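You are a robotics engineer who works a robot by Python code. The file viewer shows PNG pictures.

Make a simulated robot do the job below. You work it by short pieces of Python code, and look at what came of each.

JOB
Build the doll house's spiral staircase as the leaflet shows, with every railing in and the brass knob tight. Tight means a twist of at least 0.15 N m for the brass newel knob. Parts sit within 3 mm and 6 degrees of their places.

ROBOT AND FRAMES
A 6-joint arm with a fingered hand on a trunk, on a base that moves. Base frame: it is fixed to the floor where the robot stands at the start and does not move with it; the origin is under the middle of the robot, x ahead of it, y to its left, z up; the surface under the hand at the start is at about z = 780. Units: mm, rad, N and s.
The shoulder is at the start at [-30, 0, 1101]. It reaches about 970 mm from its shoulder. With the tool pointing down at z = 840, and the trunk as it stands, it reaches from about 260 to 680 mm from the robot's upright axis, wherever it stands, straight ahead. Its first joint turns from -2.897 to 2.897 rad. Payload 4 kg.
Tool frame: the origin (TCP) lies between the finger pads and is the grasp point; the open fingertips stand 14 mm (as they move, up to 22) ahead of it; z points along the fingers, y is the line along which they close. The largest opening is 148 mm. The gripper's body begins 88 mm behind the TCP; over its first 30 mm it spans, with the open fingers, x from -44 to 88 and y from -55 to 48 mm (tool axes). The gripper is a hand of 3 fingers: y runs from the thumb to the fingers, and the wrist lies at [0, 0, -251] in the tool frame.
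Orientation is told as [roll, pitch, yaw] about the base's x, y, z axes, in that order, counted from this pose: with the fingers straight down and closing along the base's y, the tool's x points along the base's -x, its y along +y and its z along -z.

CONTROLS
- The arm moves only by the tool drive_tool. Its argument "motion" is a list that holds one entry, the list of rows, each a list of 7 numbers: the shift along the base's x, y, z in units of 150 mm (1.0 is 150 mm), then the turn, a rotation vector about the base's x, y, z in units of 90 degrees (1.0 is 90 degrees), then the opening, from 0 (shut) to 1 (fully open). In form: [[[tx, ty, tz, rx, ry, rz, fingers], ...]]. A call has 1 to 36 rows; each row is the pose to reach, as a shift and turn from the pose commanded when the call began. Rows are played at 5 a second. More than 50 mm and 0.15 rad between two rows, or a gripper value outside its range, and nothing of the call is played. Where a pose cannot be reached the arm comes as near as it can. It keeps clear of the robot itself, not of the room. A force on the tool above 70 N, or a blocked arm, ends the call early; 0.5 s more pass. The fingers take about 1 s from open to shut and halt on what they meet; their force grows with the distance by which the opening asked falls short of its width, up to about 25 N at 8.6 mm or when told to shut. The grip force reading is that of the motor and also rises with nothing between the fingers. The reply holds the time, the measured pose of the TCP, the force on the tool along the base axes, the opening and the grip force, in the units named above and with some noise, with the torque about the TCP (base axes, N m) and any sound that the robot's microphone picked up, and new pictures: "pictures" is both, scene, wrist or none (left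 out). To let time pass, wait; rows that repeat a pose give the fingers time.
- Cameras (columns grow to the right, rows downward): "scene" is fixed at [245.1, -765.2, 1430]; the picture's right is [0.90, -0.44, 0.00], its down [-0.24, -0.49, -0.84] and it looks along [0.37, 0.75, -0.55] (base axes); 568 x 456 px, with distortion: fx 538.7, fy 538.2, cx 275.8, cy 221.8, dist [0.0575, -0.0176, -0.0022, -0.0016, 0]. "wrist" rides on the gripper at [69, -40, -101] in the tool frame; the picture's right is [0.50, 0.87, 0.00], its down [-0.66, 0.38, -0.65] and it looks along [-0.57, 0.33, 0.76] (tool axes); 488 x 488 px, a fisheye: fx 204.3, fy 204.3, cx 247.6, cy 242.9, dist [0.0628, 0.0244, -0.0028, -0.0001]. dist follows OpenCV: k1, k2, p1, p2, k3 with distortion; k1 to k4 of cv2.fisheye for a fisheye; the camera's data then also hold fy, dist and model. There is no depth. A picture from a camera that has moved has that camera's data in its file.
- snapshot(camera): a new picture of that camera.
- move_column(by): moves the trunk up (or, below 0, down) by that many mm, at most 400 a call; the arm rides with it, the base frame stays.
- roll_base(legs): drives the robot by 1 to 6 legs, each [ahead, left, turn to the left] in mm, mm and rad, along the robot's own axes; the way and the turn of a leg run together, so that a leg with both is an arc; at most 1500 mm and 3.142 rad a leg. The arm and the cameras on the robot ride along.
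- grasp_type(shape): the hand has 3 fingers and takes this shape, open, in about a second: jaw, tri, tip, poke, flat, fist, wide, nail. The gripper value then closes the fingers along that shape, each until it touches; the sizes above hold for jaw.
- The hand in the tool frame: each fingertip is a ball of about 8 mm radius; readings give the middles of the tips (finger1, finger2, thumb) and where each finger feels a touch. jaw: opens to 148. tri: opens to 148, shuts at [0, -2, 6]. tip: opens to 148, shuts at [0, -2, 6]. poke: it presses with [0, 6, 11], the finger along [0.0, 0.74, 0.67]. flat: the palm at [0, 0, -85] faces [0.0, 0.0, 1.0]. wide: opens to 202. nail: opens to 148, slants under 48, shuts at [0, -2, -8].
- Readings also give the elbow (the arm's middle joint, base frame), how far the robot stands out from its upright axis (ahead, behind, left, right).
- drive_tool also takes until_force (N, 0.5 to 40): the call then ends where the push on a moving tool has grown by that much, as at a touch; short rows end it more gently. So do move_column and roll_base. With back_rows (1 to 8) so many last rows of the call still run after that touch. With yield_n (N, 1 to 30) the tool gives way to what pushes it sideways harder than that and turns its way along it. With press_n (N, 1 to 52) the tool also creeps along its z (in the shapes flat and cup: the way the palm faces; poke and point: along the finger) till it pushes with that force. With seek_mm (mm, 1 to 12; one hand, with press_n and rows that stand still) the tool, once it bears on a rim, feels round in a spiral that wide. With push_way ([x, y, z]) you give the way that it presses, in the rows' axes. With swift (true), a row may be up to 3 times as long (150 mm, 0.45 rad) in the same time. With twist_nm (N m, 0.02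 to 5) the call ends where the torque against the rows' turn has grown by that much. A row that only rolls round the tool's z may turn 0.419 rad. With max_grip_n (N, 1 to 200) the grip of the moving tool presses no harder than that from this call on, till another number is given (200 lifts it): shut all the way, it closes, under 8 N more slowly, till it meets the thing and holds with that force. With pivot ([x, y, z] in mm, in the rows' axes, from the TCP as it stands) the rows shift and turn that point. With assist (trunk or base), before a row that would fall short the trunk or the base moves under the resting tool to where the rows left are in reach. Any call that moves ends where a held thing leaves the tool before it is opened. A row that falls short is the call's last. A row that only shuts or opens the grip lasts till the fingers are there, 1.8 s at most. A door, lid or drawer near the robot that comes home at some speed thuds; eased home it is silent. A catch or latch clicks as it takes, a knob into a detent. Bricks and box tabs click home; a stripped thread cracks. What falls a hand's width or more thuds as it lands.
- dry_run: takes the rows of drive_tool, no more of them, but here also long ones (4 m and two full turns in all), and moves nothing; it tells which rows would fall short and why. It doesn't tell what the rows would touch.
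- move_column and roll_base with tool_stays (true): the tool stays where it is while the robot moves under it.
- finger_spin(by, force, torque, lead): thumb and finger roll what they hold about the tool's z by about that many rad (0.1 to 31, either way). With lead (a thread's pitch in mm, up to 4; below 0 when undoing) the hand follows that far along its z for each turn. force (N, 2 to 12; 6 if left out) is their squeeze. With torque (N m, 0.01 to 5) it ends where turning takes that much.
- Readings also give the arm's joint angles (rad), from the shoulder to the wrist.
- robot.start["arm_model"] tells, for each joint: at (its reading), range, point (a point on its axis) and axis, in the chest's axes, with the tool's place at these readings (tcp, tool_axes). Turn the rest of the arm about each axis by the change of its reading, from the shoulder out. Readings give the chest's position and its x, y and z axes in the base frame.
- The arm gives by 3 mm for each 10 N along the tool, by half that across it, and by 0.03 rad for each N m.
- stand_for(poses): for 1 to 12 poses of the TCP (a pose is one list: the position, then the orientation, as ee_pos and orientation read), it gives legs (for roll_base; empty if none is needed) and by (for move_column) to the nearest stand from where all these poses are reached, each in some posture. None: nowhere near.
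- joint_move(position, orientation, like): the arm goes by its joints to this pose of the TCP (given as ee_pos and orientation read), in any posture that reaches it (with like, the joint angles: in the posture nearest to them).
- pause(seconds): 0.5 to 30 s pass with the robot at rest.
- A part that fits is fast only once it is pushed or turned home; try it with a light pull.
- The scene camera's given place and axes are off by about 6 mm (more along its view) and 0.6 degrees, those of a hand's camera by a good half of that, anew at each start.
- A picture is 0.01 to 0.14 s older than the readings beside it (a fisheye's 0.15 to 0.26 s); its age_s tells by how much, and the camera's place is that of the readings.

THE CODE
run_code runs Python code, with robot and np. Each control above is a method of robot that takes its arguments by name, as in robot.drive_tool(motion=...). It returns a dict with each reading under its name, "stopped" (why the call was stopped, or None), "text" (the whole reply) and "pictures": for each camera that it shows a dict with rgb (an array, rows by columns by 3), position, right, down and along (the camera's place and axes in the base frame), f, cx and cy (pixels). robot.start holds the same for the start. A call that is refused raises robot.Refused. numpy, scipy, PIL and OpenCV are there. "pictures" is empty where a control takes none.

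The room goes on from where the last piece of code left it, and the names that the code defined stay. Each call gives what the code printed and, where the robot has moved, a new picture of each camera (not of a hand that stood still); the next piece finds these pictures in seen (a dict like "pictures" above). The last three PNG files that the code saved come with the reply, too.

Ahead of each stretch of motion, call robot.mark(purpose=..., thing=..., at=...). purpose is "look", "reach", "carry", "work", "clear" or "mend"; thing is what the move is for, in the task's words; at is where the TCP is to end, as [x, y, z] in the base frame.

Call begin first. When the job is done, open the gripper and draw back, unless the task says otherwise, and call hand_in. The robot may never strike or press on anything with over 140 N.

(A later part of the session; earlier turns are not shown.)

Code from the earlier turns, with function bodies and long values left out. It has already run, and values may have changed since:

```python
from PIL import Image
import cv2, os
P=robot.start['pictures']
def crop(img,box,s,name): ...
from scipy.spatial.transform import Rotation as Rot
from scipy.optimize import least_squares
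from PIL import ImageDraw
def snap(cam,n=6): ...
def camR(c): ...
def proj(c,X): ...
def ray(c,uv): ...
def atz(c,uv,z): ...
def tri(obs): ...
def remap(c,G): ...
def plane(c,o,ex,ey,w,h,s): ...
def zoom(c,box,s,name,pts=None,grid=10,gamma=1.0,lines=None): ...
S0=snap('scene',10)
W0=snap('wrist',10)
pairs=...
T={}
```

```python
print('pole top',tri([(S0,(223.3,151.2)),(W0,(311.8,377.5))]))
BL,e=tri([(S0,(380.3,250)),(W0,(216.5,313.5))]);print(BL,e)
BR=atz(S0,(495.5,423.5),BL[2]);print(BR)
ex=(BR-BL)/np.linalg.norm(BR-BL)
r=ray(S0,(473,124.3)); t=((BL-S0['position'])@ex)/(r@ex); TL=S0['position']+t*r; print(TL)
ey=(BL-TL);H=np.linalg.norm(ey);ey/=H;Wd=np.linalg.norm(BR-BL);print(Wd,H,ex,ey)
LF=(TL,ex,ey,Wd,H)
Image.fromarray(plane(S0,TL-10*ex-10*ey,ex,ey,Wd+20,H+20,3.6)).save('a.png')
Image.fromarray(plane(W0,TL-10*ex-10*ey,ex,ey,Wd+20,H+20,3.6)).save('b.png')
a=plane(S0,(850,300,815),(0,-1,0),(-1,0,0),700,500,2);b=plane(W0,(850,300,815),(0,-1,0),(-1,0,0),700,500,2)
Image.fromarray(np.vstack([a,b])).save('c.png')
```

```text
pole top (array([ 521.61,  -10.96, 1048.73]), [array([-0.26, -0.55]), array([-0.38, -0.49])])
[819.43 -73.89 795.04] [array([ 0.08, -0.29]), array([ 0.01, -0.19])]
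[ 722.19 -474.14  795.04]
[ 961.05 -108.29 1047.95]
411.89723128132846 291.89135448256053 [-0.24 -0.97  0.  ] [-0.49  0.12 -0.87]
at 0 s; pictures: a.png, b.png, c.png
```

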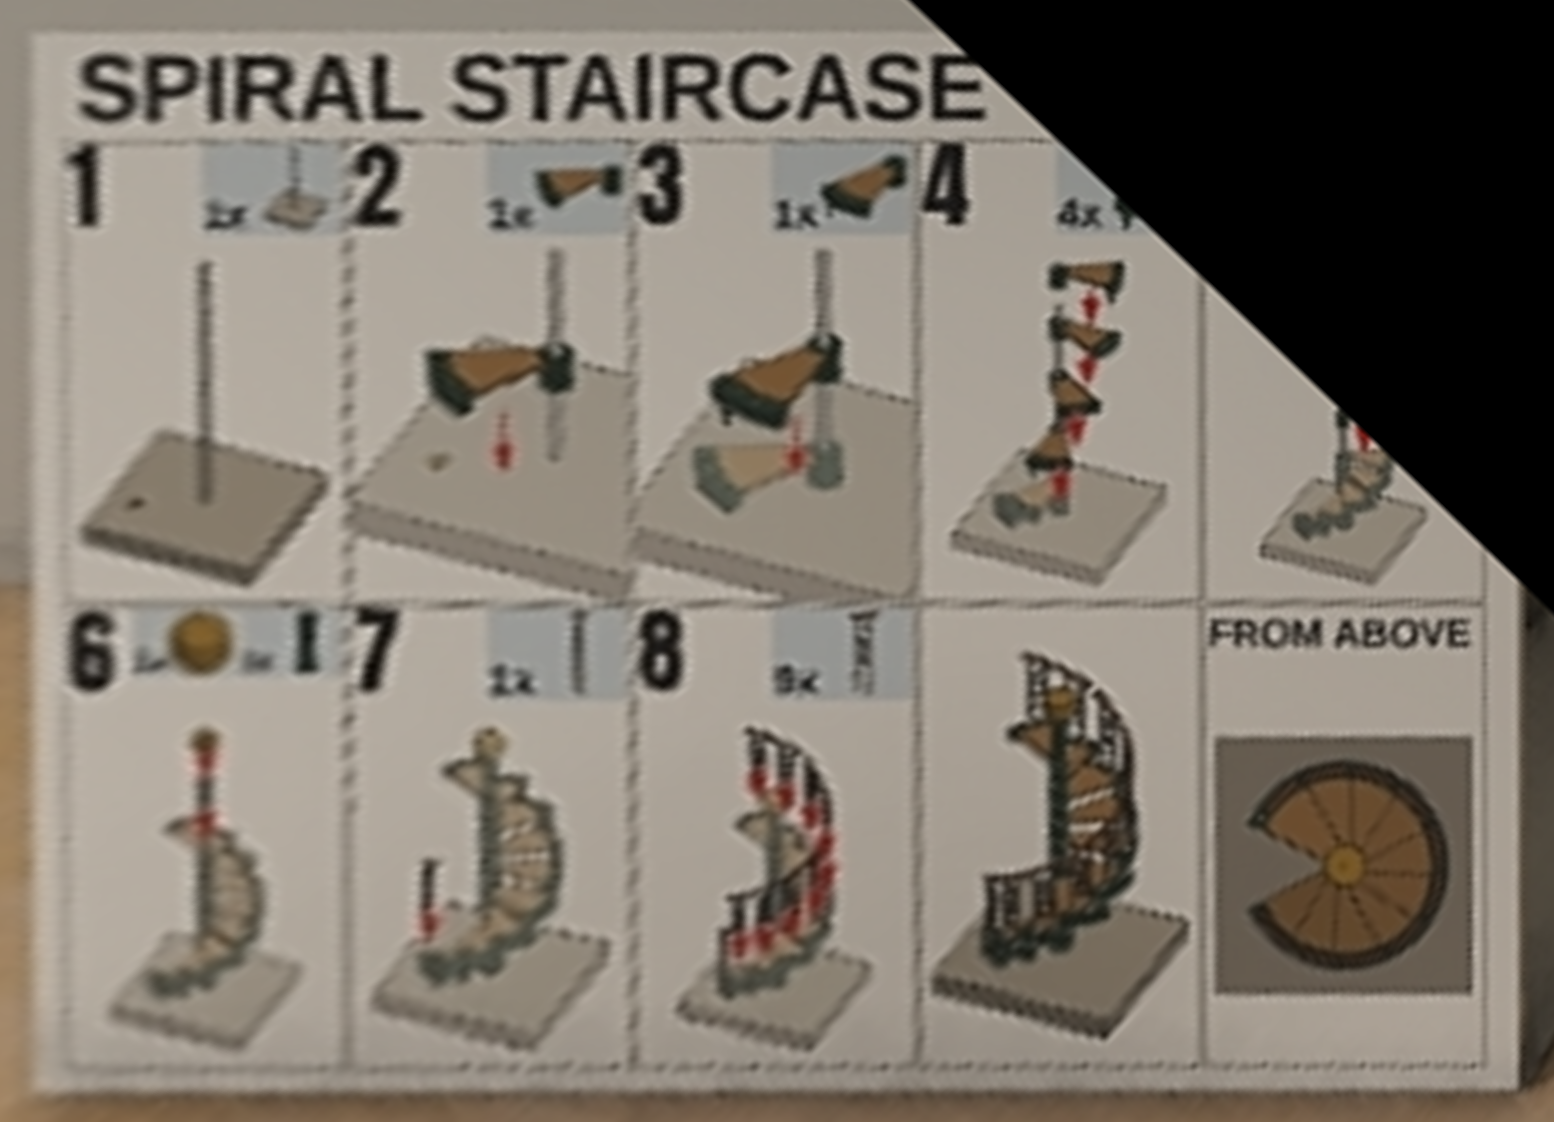

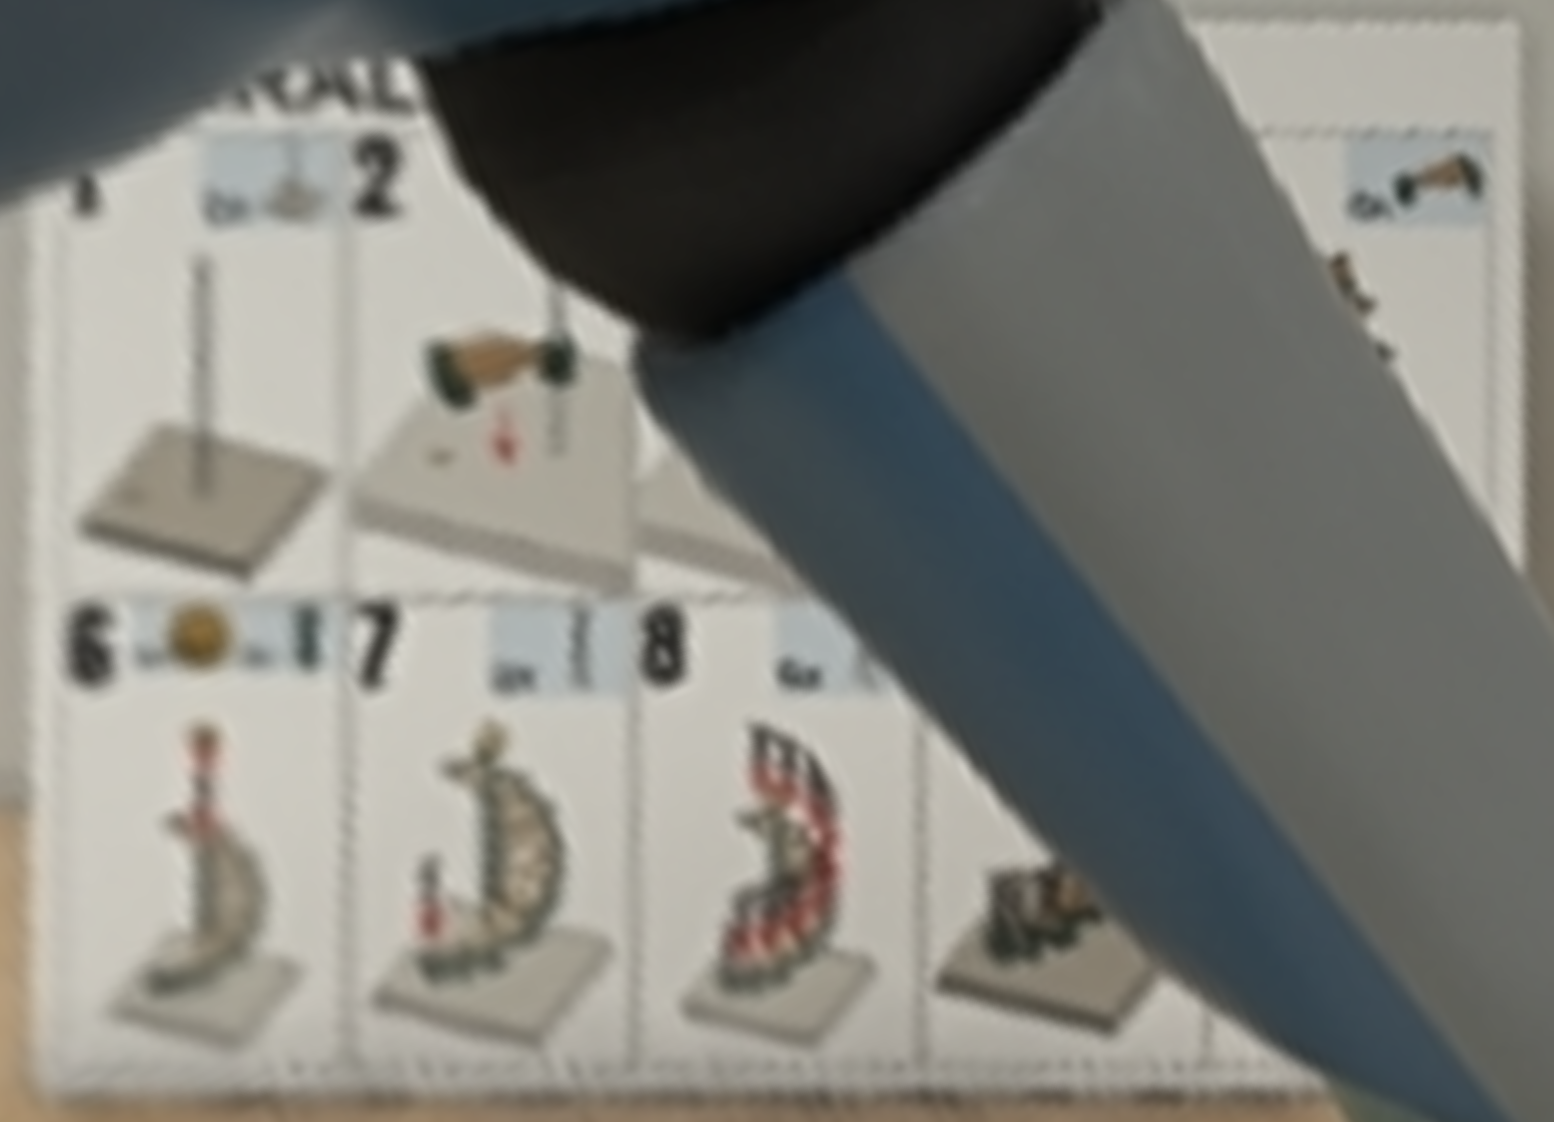

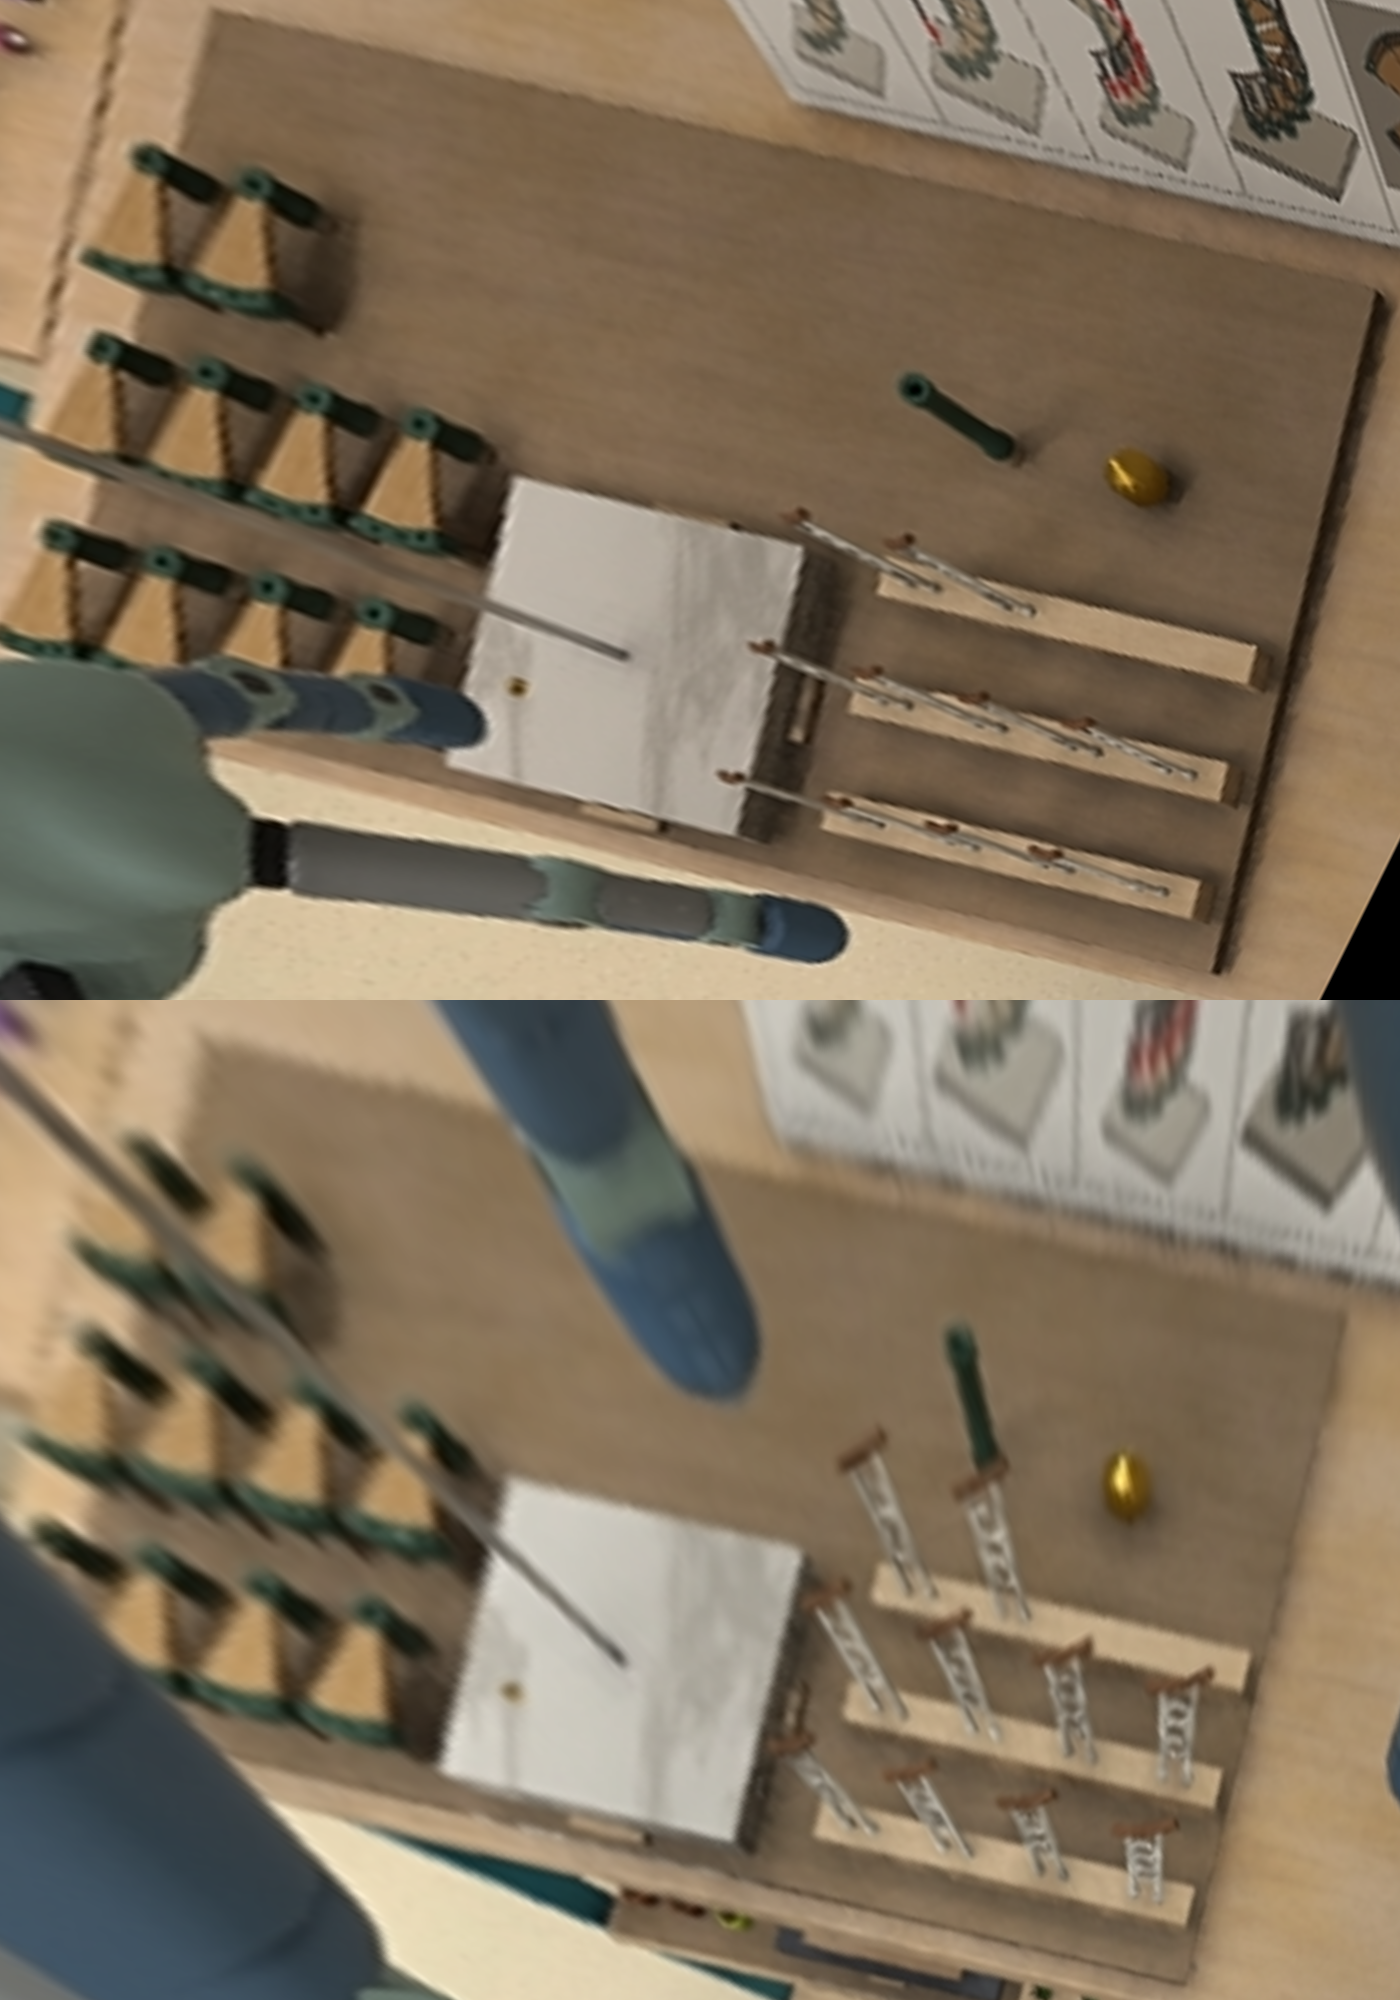

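```python
R0=np.diag([-1.,1,-1])
def oriR(o): return Rot.from_euler('xyz',o).as_matrix()@R0
def Rori(R): return Rot.from_matrix(R@R0.T).as_euler('xyz')
def Rz(a): return Rot.from_euler('z',a,degrees=True).as_matrix()
def Rx(a): return Rot.from_euler('x',a,degrees=True).as_matrix()
def Ry(a): return Rot.from_euler('y',a,degrees=True).as_matrix()
def u2(a): a=np.radians(a); return np.array([np.cos(a),np.sin(a),0.])
def lean(az,t): # the hand's body leans toward azimuth az by t degrees
    return Rot.from_rotvec(u2(az+90)*np.radians(t)).as_matrix()
def handR(psi,az=0,t=0): return lean(az,t)@Rz(psi)@R0
AM=robot.start['arm_model']
def fk(q,cp,cA):
    M=np.eye(3);t=np.zeros(3);pts=[];axs=[]
    for i in range(7):
        ax=np.array(AM['axis'][i]);p=np.array(AM['point'][i]);pts.append(M@p+t);axs.append(M@ax)
        if np.linalg.norm(ax)<.5: continue
        Ri=Rot.from_rotvec(ax/np.linalg.norm(ax)*(q[i]-AM['at'][i])).as_matrix()
        t=M@(p-Ri@p)+t;M=M@Ri
    C=np.array(cA).T
    return C@(M@np.array(AM['tcp'])+t)+cp, C@M@np.array(AM['tool_axes']).T,[C@p+cp for p in pts],[C@a for a in axs]
def ik(p,R,cp,cA,q0):
    idx=[0,1,3,4,5,6]
    def f(x):
        q=np.zeros(7);q[idx]=x;a,b,_,_=fk(q,cp,cA)
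        return np.r_[a-p,200*Rot.from_matrix(b@R.T).as_rotvec()]
    s=least_squares(f,np.array(q0)[idx]);q=np.zeros(7);q[idx]=s.x
    return q,np.linalg.norm(s.fun)
st=robot.start
print(fk(st['joint angles'],np.array(st['chest position']),st['chest axes'])[:3])
poses=[]
for p,R in [((705,185,815),handR(-104,166,8)),((720,235,815),handR(-104,166,8)),((576,-6,1080),handR(89,0,8)),((615,-263,807),handR(-60)),((400,-280,865),handR(-60))]:
    poses.append(list(p)+list(Rori(R)))
    print(robot.stand_for(poses=[poses[-1]])['text'])
print(robot.stand_for(poses=poses)['text'])
zoom(W0,(180,0,488,200),4.5,'a.png',gamma=.8)
zoom(S0,(0,0,240,340),4,'b.png',gamma=.7)
Image.fromarray(plane(W0,(700,600,0),(0,-1,0),(-1,0,0),1200,1100,1)).save('c.png')
```

```text
(array([ 336.67, -237.21, 1020.18]), array([[-1., -0.,  0.],
       [-0.,  1., -0.],
       [-0., -0., -1.]]), [array([-55.34,   0.9 , 934.38]), array([ -29.85,    0.9 , 1099.93]), array([   0.6 ,   -8.79, 1207.66]), array([ 101.13,  -53.16, 1448.59]), array([ 190.28, -119.45, 1412.22]), array([ 336.62, -237.07, 1270.92]), array([ 336.67, -237.11, 1200.89])])
legs: [[150.0, 75.0, 0.0]]
by: 0.0
legs: [[150.0, 150.0, 0.0]]
by: 0.0
legs: [[150.0, 75.0, 0.0]]
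by: 0.0
legs: [[150.0, 0.0, 0.0]]
by: 0.0
legs: []
by: 0.0
legs: [[150.0, 75.0, 0.0]]
by: 0.0
at 0 s; pictures: scene, wrist, a.png, b.png, c.png
```

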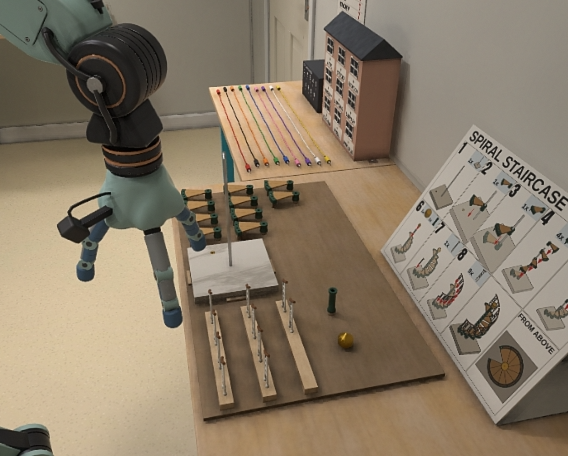

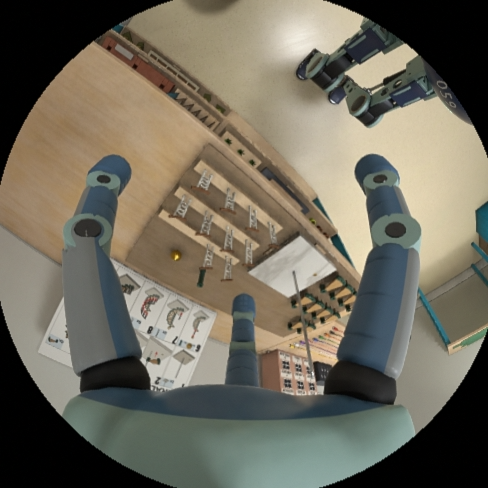

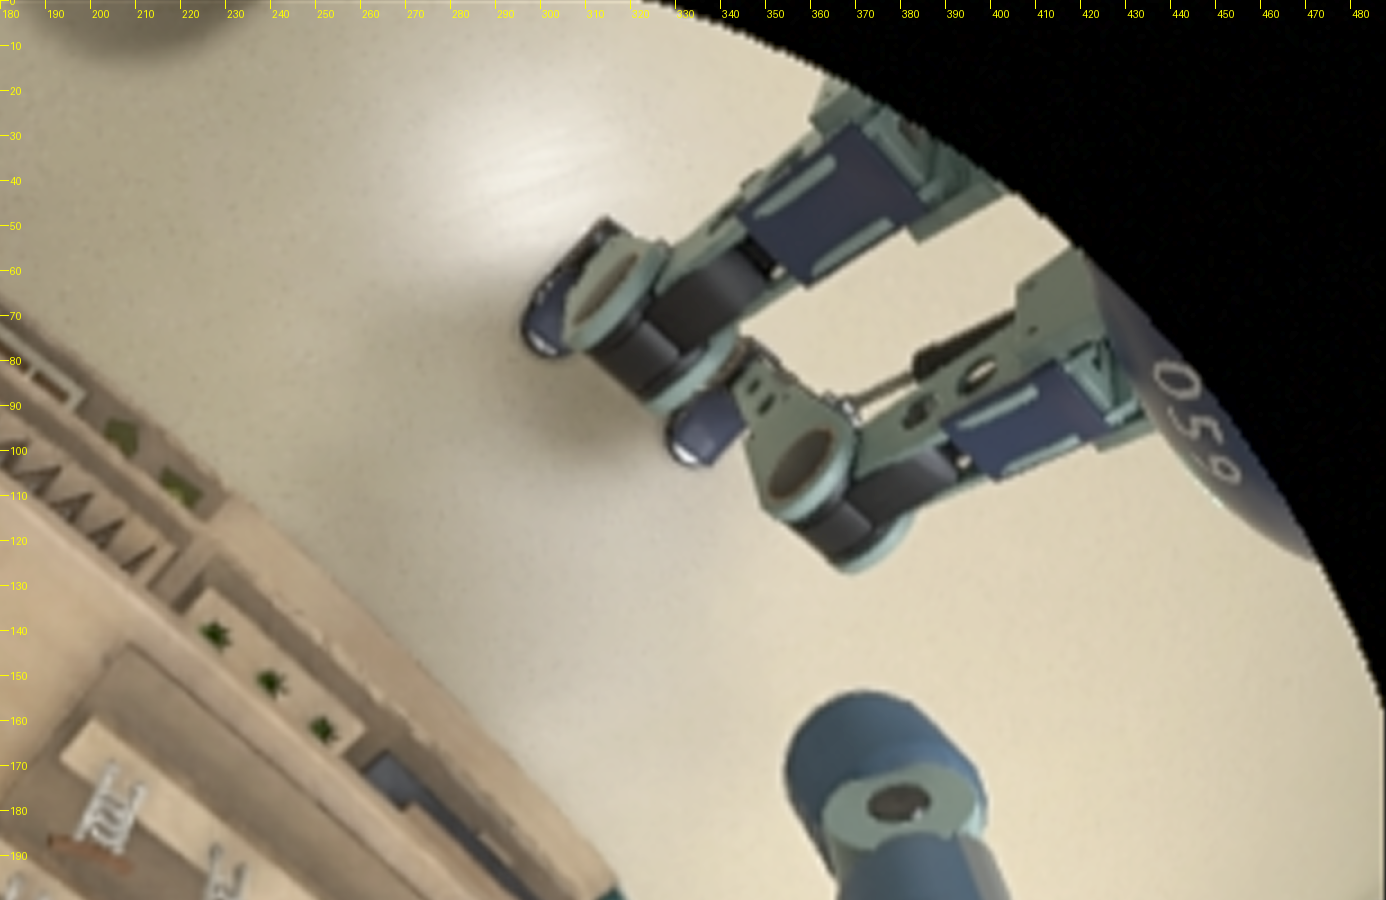

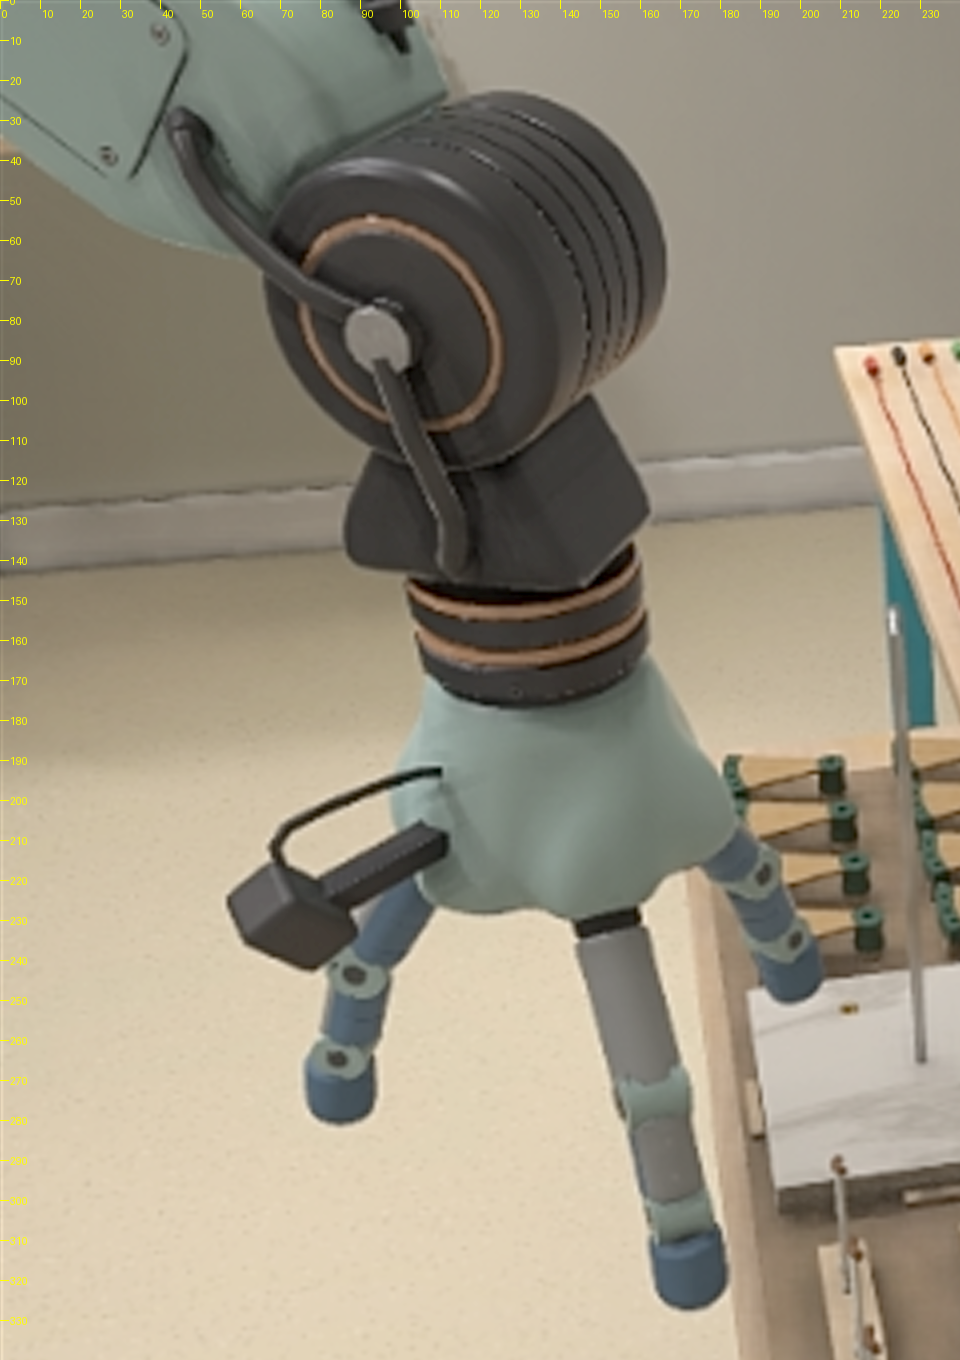

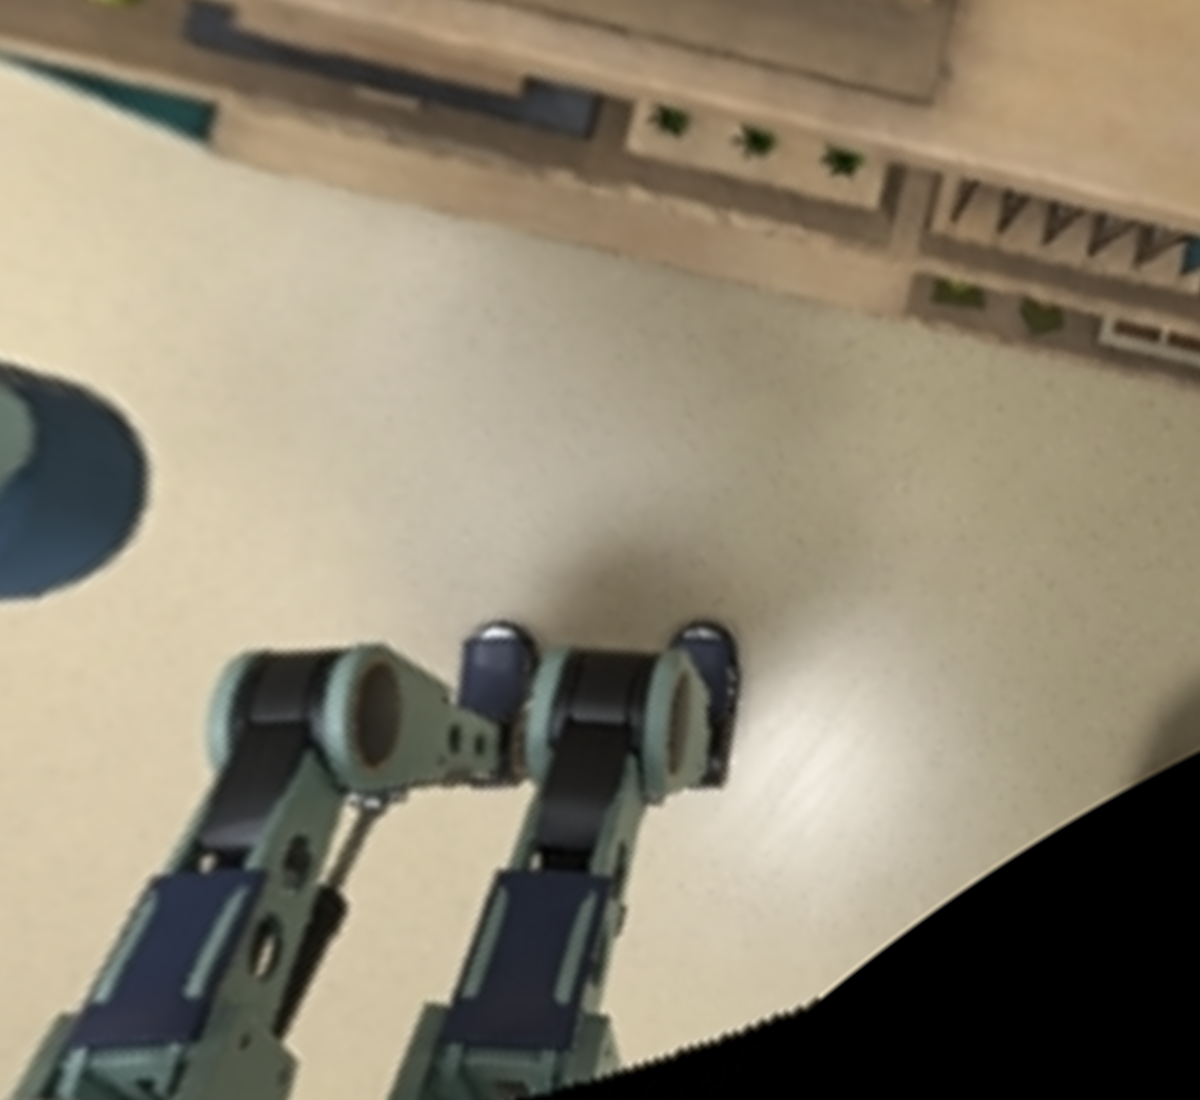

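```python
for uv in [(422,60),(435,95),(450,112),(470,124)]:
    print([atz(W0,uv,z).round(0) for z in (700,800,900)])
print('knee',atz(W0,(315,85),400),atz(W0,(355,118),400))
cp0=np.array(st['chest position'])-[2,-1.7,0];cA0=np.array(st['chest axes'])
def stand(x,y,h): return Rz(h)@cp0+[x,y,0],(Rz(h)@cA0.T).T
POLE=np.array([523.,-8,0])
def test(x,y,h):
    cp,cA=stand(x,y,h);print('stand',x,y,h)
    L=[]
    for k in range(10):
        al=119+30*k
        for z in (1085,828+18*k):
            L.append((f's{k}',POLE+52*u2(al)+[0,0,z],handR(al+90,al,10)))
    L+=[('A1',(493,126,815),handR(-104,166,10)),('B4',(628,255,815),handR(-104,166,10)),('C2',(720,235,815),handR(-104,166,10)),('knob',(615,-263,807),handR(-60)),('r',(400,-280,865),handR(-60))]
    for n,p,R in L:
        q,e=ik(np.array(p,float),R,cp,cA,[0,.3,0,1.5,0,1,0]); q[6]=(q[6]+np.pi)%(2*np.pi)-np.pi
        print(n,q,round(e,1))
test(130,100,-14)
```

```text
[array([ -4., -36., 700.]), array([ 60., -93., 800.]), array([ 125., -150.,  900.])]
[array([ 19.,  43., 700.]), array([ 78., -33., 800.]), array([ 137., -109.,  900.])]
[array([  9., 108., 700.]), array([ 70.,  17., 800.]), array([131., -75., 900.])]
[array([-25., 185., 700.]), array([ 44.,  76., 800.]), array([114., -34., 900.])]
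knee [ 132.04 -110.69  400.  ] [130.85  70.4  400.  ]
stand 130 100 -14
s0 [-0.17 -0.09  0.    2.03 -0.21  0.96  1.1 ] 0.0
s0 [-0.15  0.43  0.    2.25 -0.68  0.27  1.62] 0.0
s1 [-0.05 -0.17  0.    2.12 -0.09  0.87  0.4 ] 0.0
s1 [-0.04  0.34  0.    2.35 -0.45  0.15  0.78] 0.0
s2 [ 0.11 -0.17  0.    2.12  0.1   0.87 -0.39] 0.0
s2 [ 0.1   0.29  0.    2.35  0.37  0.2  -0.68] 0.0
s3 [ 0.23 -0.09  0.    2.04  0.22  0.96 -1.09] 0.0
s3 [ 0.21  0.29  0.    2.25  0.47  0.39 -1.39] 0.0
s4 [ 0.27  0.03  0.    1.89  0.24  1.09 -1.66] 0.0
s4 [ 0.25  0.32  0.    2.09  0.38  0.6  -1.84] 0.0
s5 [ 0.25  0.14  0.    1.73  0.21  1.21 -2.12] 0.0
s5 [ 0.23  0.38  0.    1.92  0.27  0.8  -2.23] 0.0
s6 [ 0.18  0.24  0.    1.58  0.14  1.31 -2.54] 0.0
s6 [ 0.17  0.42  0.    1.76  0.16  0.95 -2.59] 0.0
s7 [ 0.08  0.29  0.    1.49  0.05  1.37 -2.94] 0.0
s7 [ 0.08  0.44  0.    1.66  0.06  1.06 -2.96] 0.0
s8 [-0.02  0.29  0.    1.49 -0.04  1.37  2.94] 0.0
s8 [-0.02  0.41  0.    1.65 -0.04  1.1   2.96] 0.0
s9 [-0.11  0.24  0.    1.58 -0.12  1.31  2.54] 0.0
s9 [-0.11  0.34  0.    1.71 -0.14  1.08  2.57] 0.0
A1 [-0.32  0.44  0.    2.33 -1.07  0.11  1.37] 0.0
B4 [-0.55  0.67  0.    1.78 -0.41  0.44  0.9 ] 0.0
C2 [-0.47  0.82  0.    1.42 -0.26  0.62  0.66] 0.0
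knob [ 0.38  0.92  0.    1.2   0.07  0.88 -1.19] 0.0
r [ 0.68  0.54  0.    1.86  0.16  0.63 -1.57] 0.0
at 0 s; pictures: none, as the robot has not moved
```

```python
robot.mark(purpose='reach',thing='first step of the staircase',at=[362,-210,1021])
r=robot.roll_base(legs=[[82,112,-0.24]])
print(r['text'])
last=r
S1=snap('scene',6);W1=snap('wrist',6)
W0['tp']=np.array(st['ee_pos']);W0['tR']=oriR(st['orientation'])
W1['tp']=np.array(r['ee_pos']);W1['tR']=oriR(r['orientation'])
for W in (W0,W1):
    print(W['tR'].T@(W['position']-W['tp']));print(np.round(camR(W)@W['tR'],4).tolist())
for i in range(4):
    c=robot.snapshot(camera='wrist')['pictures']['wrist'];print(c['position'],c['along'].tolist())
```

```text
t: 1.8
ee_pos: [362.5, -212.1, 1021.7]
orientation: [0.004, 0.0, -0.243]
force: [-0.2, 0.3, 0.4]
torque: [-0.01, -0.03, 0.0]
grip_width: 148.0
gripper_force: 0.0
shape: jaw
fingertips: [[70.9, 40.4, 5.8], [-70.8, 41.3, 6.4], [-0.6, -81.3, 6.2]]
joint angles: [0.616, 0.15, 0.0, 1.944, 0.11, 0.925, -2.248]
elbow: [182.4, 24.8, 1450.2]
trunk travel left (down, up): [-253.0, 64.0]
robot x, y, heading: [91.0, 102.9, -0.243]
stands out: [418.0, 292.0, 354.0, 330.0]
chest position: [36.2, 113.8, 1106.4]
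chest axes: [[0.9591, -0.2391, -0.1516], [0.242, 0.9703, 0.0009], [0.1469, -0.0375, 0.9884]]
[  68.76  -40.07 -101.12]
[[0.501, 0.8654, -0.0002], [-0.6538, 0.3784, -0.6553], [-0.5671, 0.3284, 0.7553]]
[  68.76  -39.31 -101.86]
[[0.4986, 0.8669, 0.0025], [-0.656, 0.3793, -0.6525], [-0.5666, 0.3237, 0.7577]]
[ 286.2 -234.1 1123.4] [0.6286, 0.1808, -0.7564]
[ 286.2 -234.1 1123.4] [0.6286, 0.1808, -0.7564]
[ 286.2 -234.1 1123.4] [0.6286, 0.1808, -0.7564]
[ 286.2 -234.1 1123.4] [0.6286, 0.1808, -0.7564]
at 2 s; pictures: scene, wrist
```

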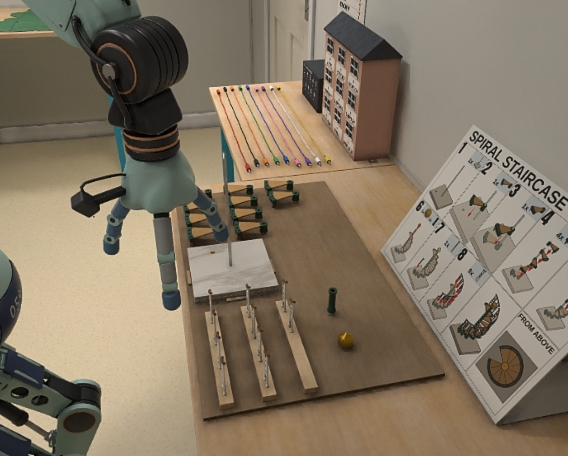

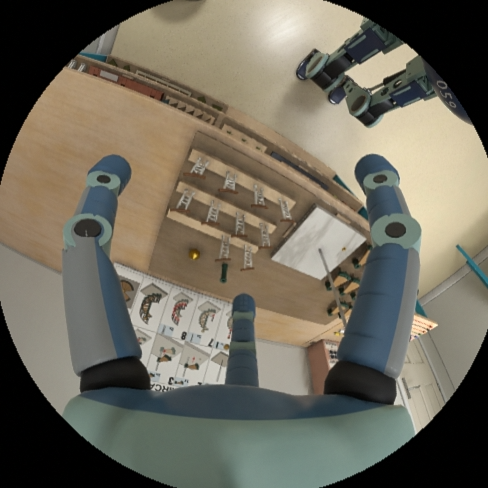

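```python
MOUNT=[]
def orth(M):
    U,_,Vt=np.linalg.svd(M);return U@Vt
def addmount(r,c):
    C=orth(camR(c));MOUNT.append((C@(np.array(r['ee_pos'])-c['position']),C@oriR(r['orientation'])))
def tool_of(c):
    C=orth(camR(c));t=np.mean([m[0] for m in MOUNT],0);M=orth(np.mean([m[1] for m in MOUNT],0))
    return c['position']+C.T@t, C.T@M
addmount(st,W0);addmount(last,W1)
def split(R,near):
    z=-R[:,2];ax=np.cross([0,0,1],z);s=np.linalg.norm(ax);lv=ax/max(s,1e-12)*np.arctan2(s,z[2])
    Y=Rot.from_rotvec(-lv).as_matrix()@R@R0.T;psi=np.degrees(np.arctan2(Y[1,0],Y[0,0]))
    psi+=360*np.round((near-psi)/360);return psi,lv
def join(psi,lv): return Rot.from_rotvec(lv).as_matrix()@Rz(psi)@R0
CUR={'psi':-14.,'g':1.0}
def now():
    c=robot.snapshot(camera='wrist')['pictures']['wrist'];p,R=tool_of(c)
    CUR['p']=p;CUR['R']=R;CUR['psi']=split(R,CUR['psi'])[0];return p,R
def plan(wps,T=0.4,hold=0):
    # wps: dicts p,R,psi(near),g (mm),v (mm/s)
    p0,Rs=now();psi,lv=split(Rs,CUR['psi']);X=[np.r_[p0,psi,lv,CUR['g']]];ts=[0]
    for w in wps:
        a=X[-1];p=np.array(w.get('p',a[:3]),float)
        if 'R' in w: psi,lv=split(w['R'],w.get('psi',a[3]))
        else: psi,lv=a[3],a[4:7]
        g=w['g']/148 if 'g' in w else a[7]
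        b=np.r_[p,psi,lv,g];ang=np.hypot(np.radians(b[3]-a[3]),np.linalg.norm(b[4:7]-a[4:7]))
        ts.append(ts[-1]+max(np.linalg.norm(b[:3]-a[:3])/w.get('v',200),ang/w.get('w',.68),abs(b[7]-a[7])/1.0,w.get('t',.02)));X.append(b)
    X=np.array(X);n=max(1,int(np.ceil((ts[-1]+T)/.2-1e-6)));tt=np.arange(1,n+1)*(ts[-1]+T)/n
    out=[]
    for t in tt:
        s=np.linspace(t-T,t,21);out.append([np.interp(s,ts,X[:,j]).mean() for j in range(8)])
    out+= [out[-1]]*hold
    rows=[list((o[:3]-p0)/150)+list(Rot.from_matrix(join(o[3],o[4:7])@Rs.T).as_rotvec()/(np.pi/2))+[float(np.clip(o[7],0,1))] for o in np.array(out)]
    return [[float(x) for x in r_] for r_ in rows],np.array(out)
LOG=[]
def brief(r):
    keys=['t','stopped','force','torque','grip_width','gripper_force','fingertips','joint angles']
    s=' | '.join(f"{k}:{r[k]}" for k in keys if r.get(k) is not None)
    ex={k:v for k,v in r.items() if k not in keys+['text','pictures','ee_pos','orientation','shape','elbow','trunk travel left (down, up)','robot x, y, heading','stands out','chest position','chest axes']}
    print(s,ex if ex else '')
def go(wps,T=0.4,hold=0,quiet=False,**kw):
    global last
    rows,out=plan(wps,T,hold)
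    r=robot.drive_tool(motion=[rows],**kw);last=r;LOG.append(r)
    CUR['g']=out[-1][7];
    if not r['stopped']: CUR['psi']=out[-1][3]
    p,R=now()
    if not quiet:
        brief(r);print('  at',p,'psi %.2f'%CUR['psi'],'miss',p-out[-1][:3],np.degrees(Rot.from_matrix(R@join(out[-1][3],out[-1][4:7]).T).as_rotvec()),'rows',len(rows))
    return r
def dry(wps,T=.4):
    rows,out=plan(wps,T);print(len(rows),robot.dry_run(motion=[rows])['text'])
VIEWS={'W0':W0,'W1':W1}
def view(name,n=4,mount=True):
    c=snap('wrist',n);VIEWS[name]=c;c['tips']=last.get('fingertips')
    if mount: addmount(last,c)
    return c
wp=[dict(p=(415,-60,950),R=handR(-60,166,4),g=60)]
dry(wp+[dict(p=(440,60,920),R=handR(-90,166,7)),dict(p=(490,126,890),R=handR(-104,166,8))])
robot.mark(purpose='reach',thing='first step of the staircase',at=[415,-60,950])
r=go(wp);print(r['text'])
W2=view('W2');print(W2['age_s'])
zoom(W2,(60,40,440,400),3.5,'a.png',gamma=.85,grid=20)
```

```text
14 every row is in reach
fingertips at the last pose, as now bent (base frame): [[548.0, 185.0, 889.0], [514.0, 47.0, 889.0], [413.0, 146.0, 872.0]]
t:3.8 | force:[-0.3, 0.1, -0.1] | torque:[0.0, 0.01, -0.01] | grip_width:59.5 | gripper_force:12.1 | fingertips:[[26.5, 15.1, 3.3], [-26.4, 15.1, 3.5], [0.4, -40.2, 5.1]] | joint angles:[0.218, 0.113, 0.0, 2.236, 0.082, 0.579, -1.052] {"joints allow a turn about the tool's z of": [4.014, -1.92]}
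  at [415.61 -58.82 949.09] psi -59.91 miss [ 0.61  1.18 -0.91] [-0.03  0.23  0.08] rows 8
t: 3.8
ee_pos: [416.2, -59.3, 949.6]
orientation: [0.046, -0.048, -1.047]
force: [-0.3, 0.1, -0.1]
torque: [0.0, 0.01, -0.01]
grip_width: 59.5
gripper_force: 12.1
shape: jaw
fingertips: [[26.5, 15.1, 3.3], [-26.4, 15.1, 3.5], [0.4, -40.2, 5.1]]
joint angles: [0.218, 0.113, 0.0, 2.236, 0.082, 0.579, -1.052]
elbow: [190.3, 61.2, 1451.2]
joints allow a turn about the tool's z of: [4.014, -1.92]
trunk travel left (down, up): [-253.0, 64.0]
robot x, y, heading: [91.4, 103.3, -0.243]
stands out: [418.0, 291.0, 355.0, 260.0]
chest position: [37.6, 115.8, 1106.6]
chest axes: [[0.9589, -0.2395, -0.1521], [0.2423, 0.9702, 0.0], [0.1476, -0.0369, 0.9884]]
0.201
at 4 s; pictures: scene, wrist, a.png
```

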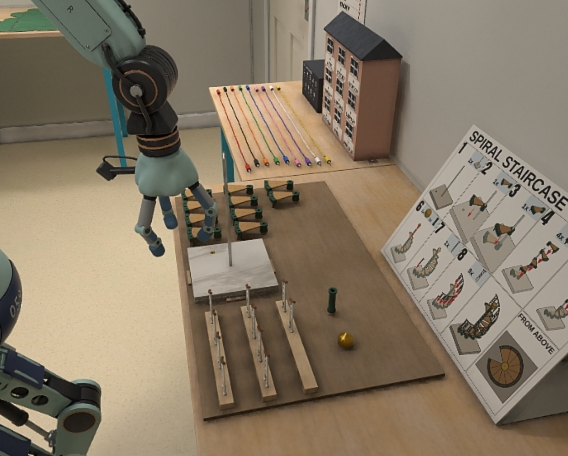

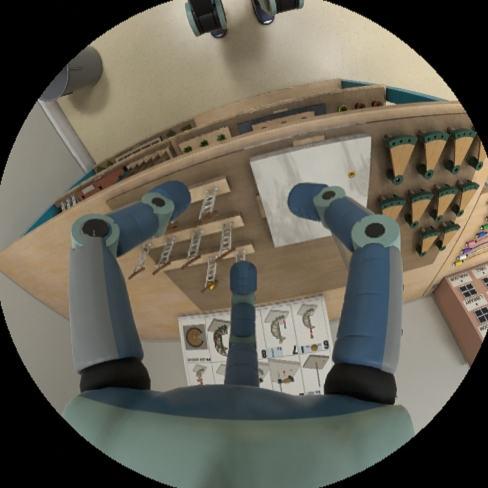

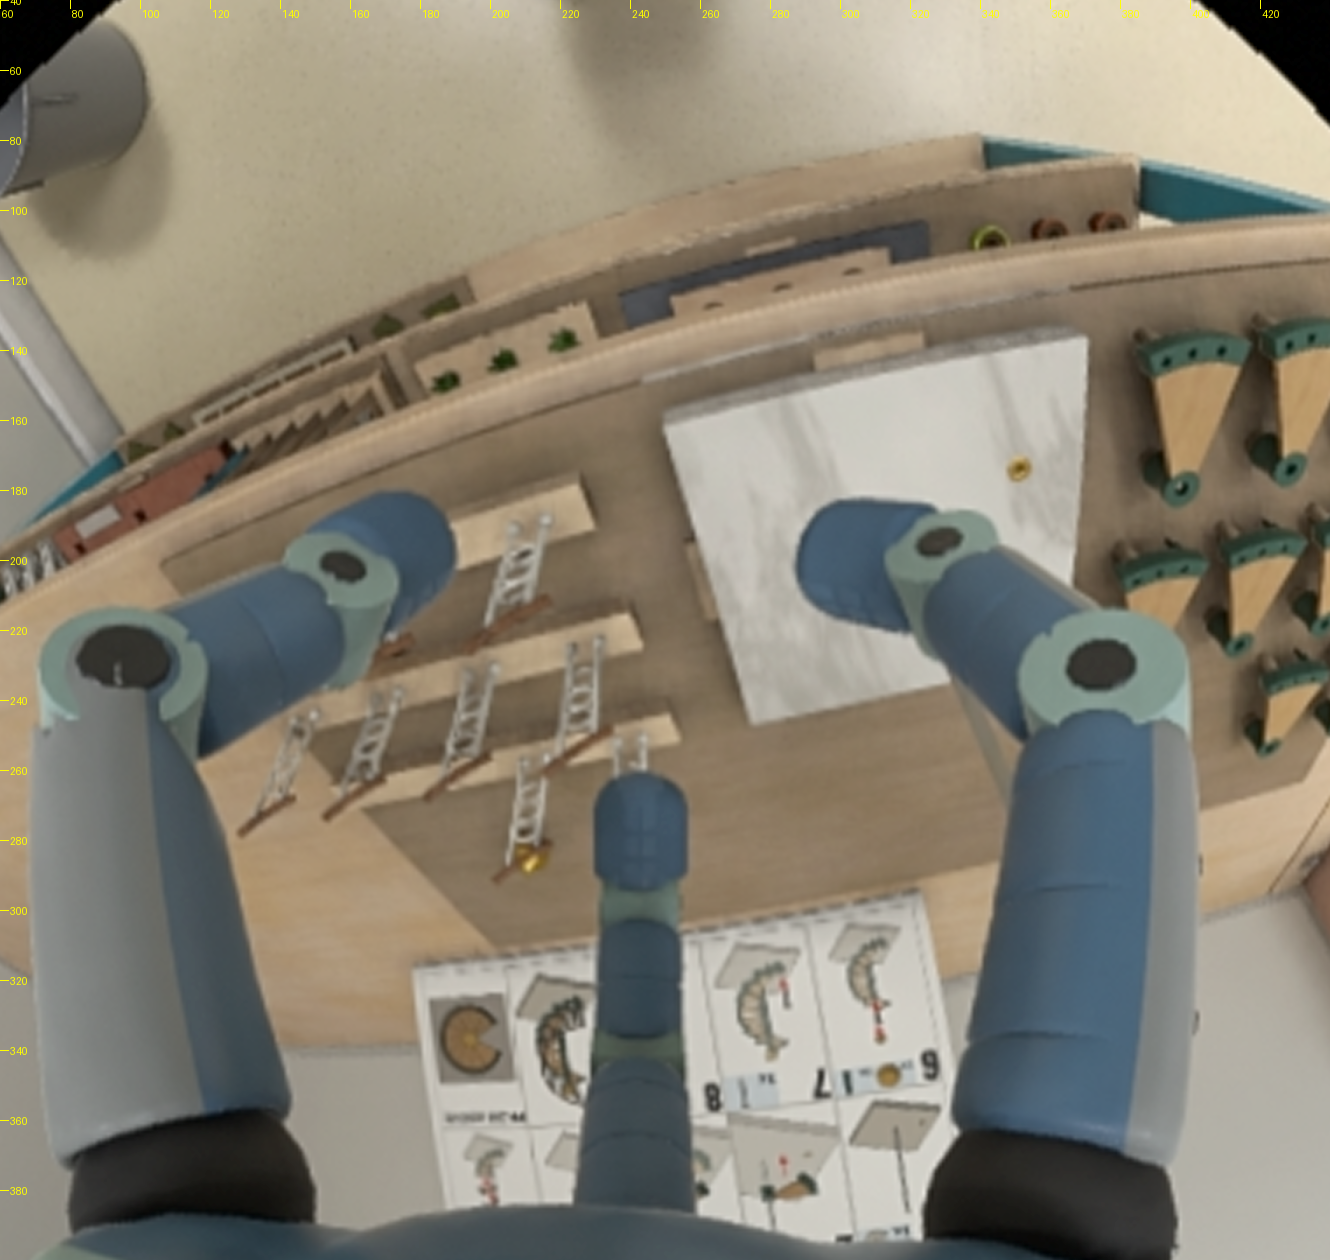

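```python
zoom(W2,(335,120,475,265),9,'a.png',gamma=.8)
zoom(W2,(120,165,260,300),9,'b.png',gamma=.9)
robot.mark(purpose='reach',thing='first step of the staircase',at=[485,128,875])
r=go([dict(p=(440,70,915),R=handR(-90,166,7)),dict(p=(485,128,875),R=handR(-104,166,8))],hold=1)
W3=view('W3')
zoom(W3,(100,60,440,380),4,'c.png',gamma=.85,grid=20)
```

```text
t:6.0 | force:[-0.7, -0.2, 0.1] | torque:[0.02, 0.04, 0.0] | grip_width:59.7 | gripper_force:0.1 | fingertips:[[32.1, 18.9, 6.6], [-32.9, 19.5, 6.0], [-0.2, -38.5, 5.8]] | joint angles:[-0.326, 0.323, 0.0, 2.231, -0.307, 0.325, 0.606] {"joints allow a turn about the tool's z of": [2.443, -3.665]}
  at [485.11 126.52 874.72] psi -104.12 miss [ 0.11 -1.48 -0.28] [-0.26 -0.15 -0.13] rows 9
at 6 s; pictures: scene, wrist, a.png, b.png, c.png
```

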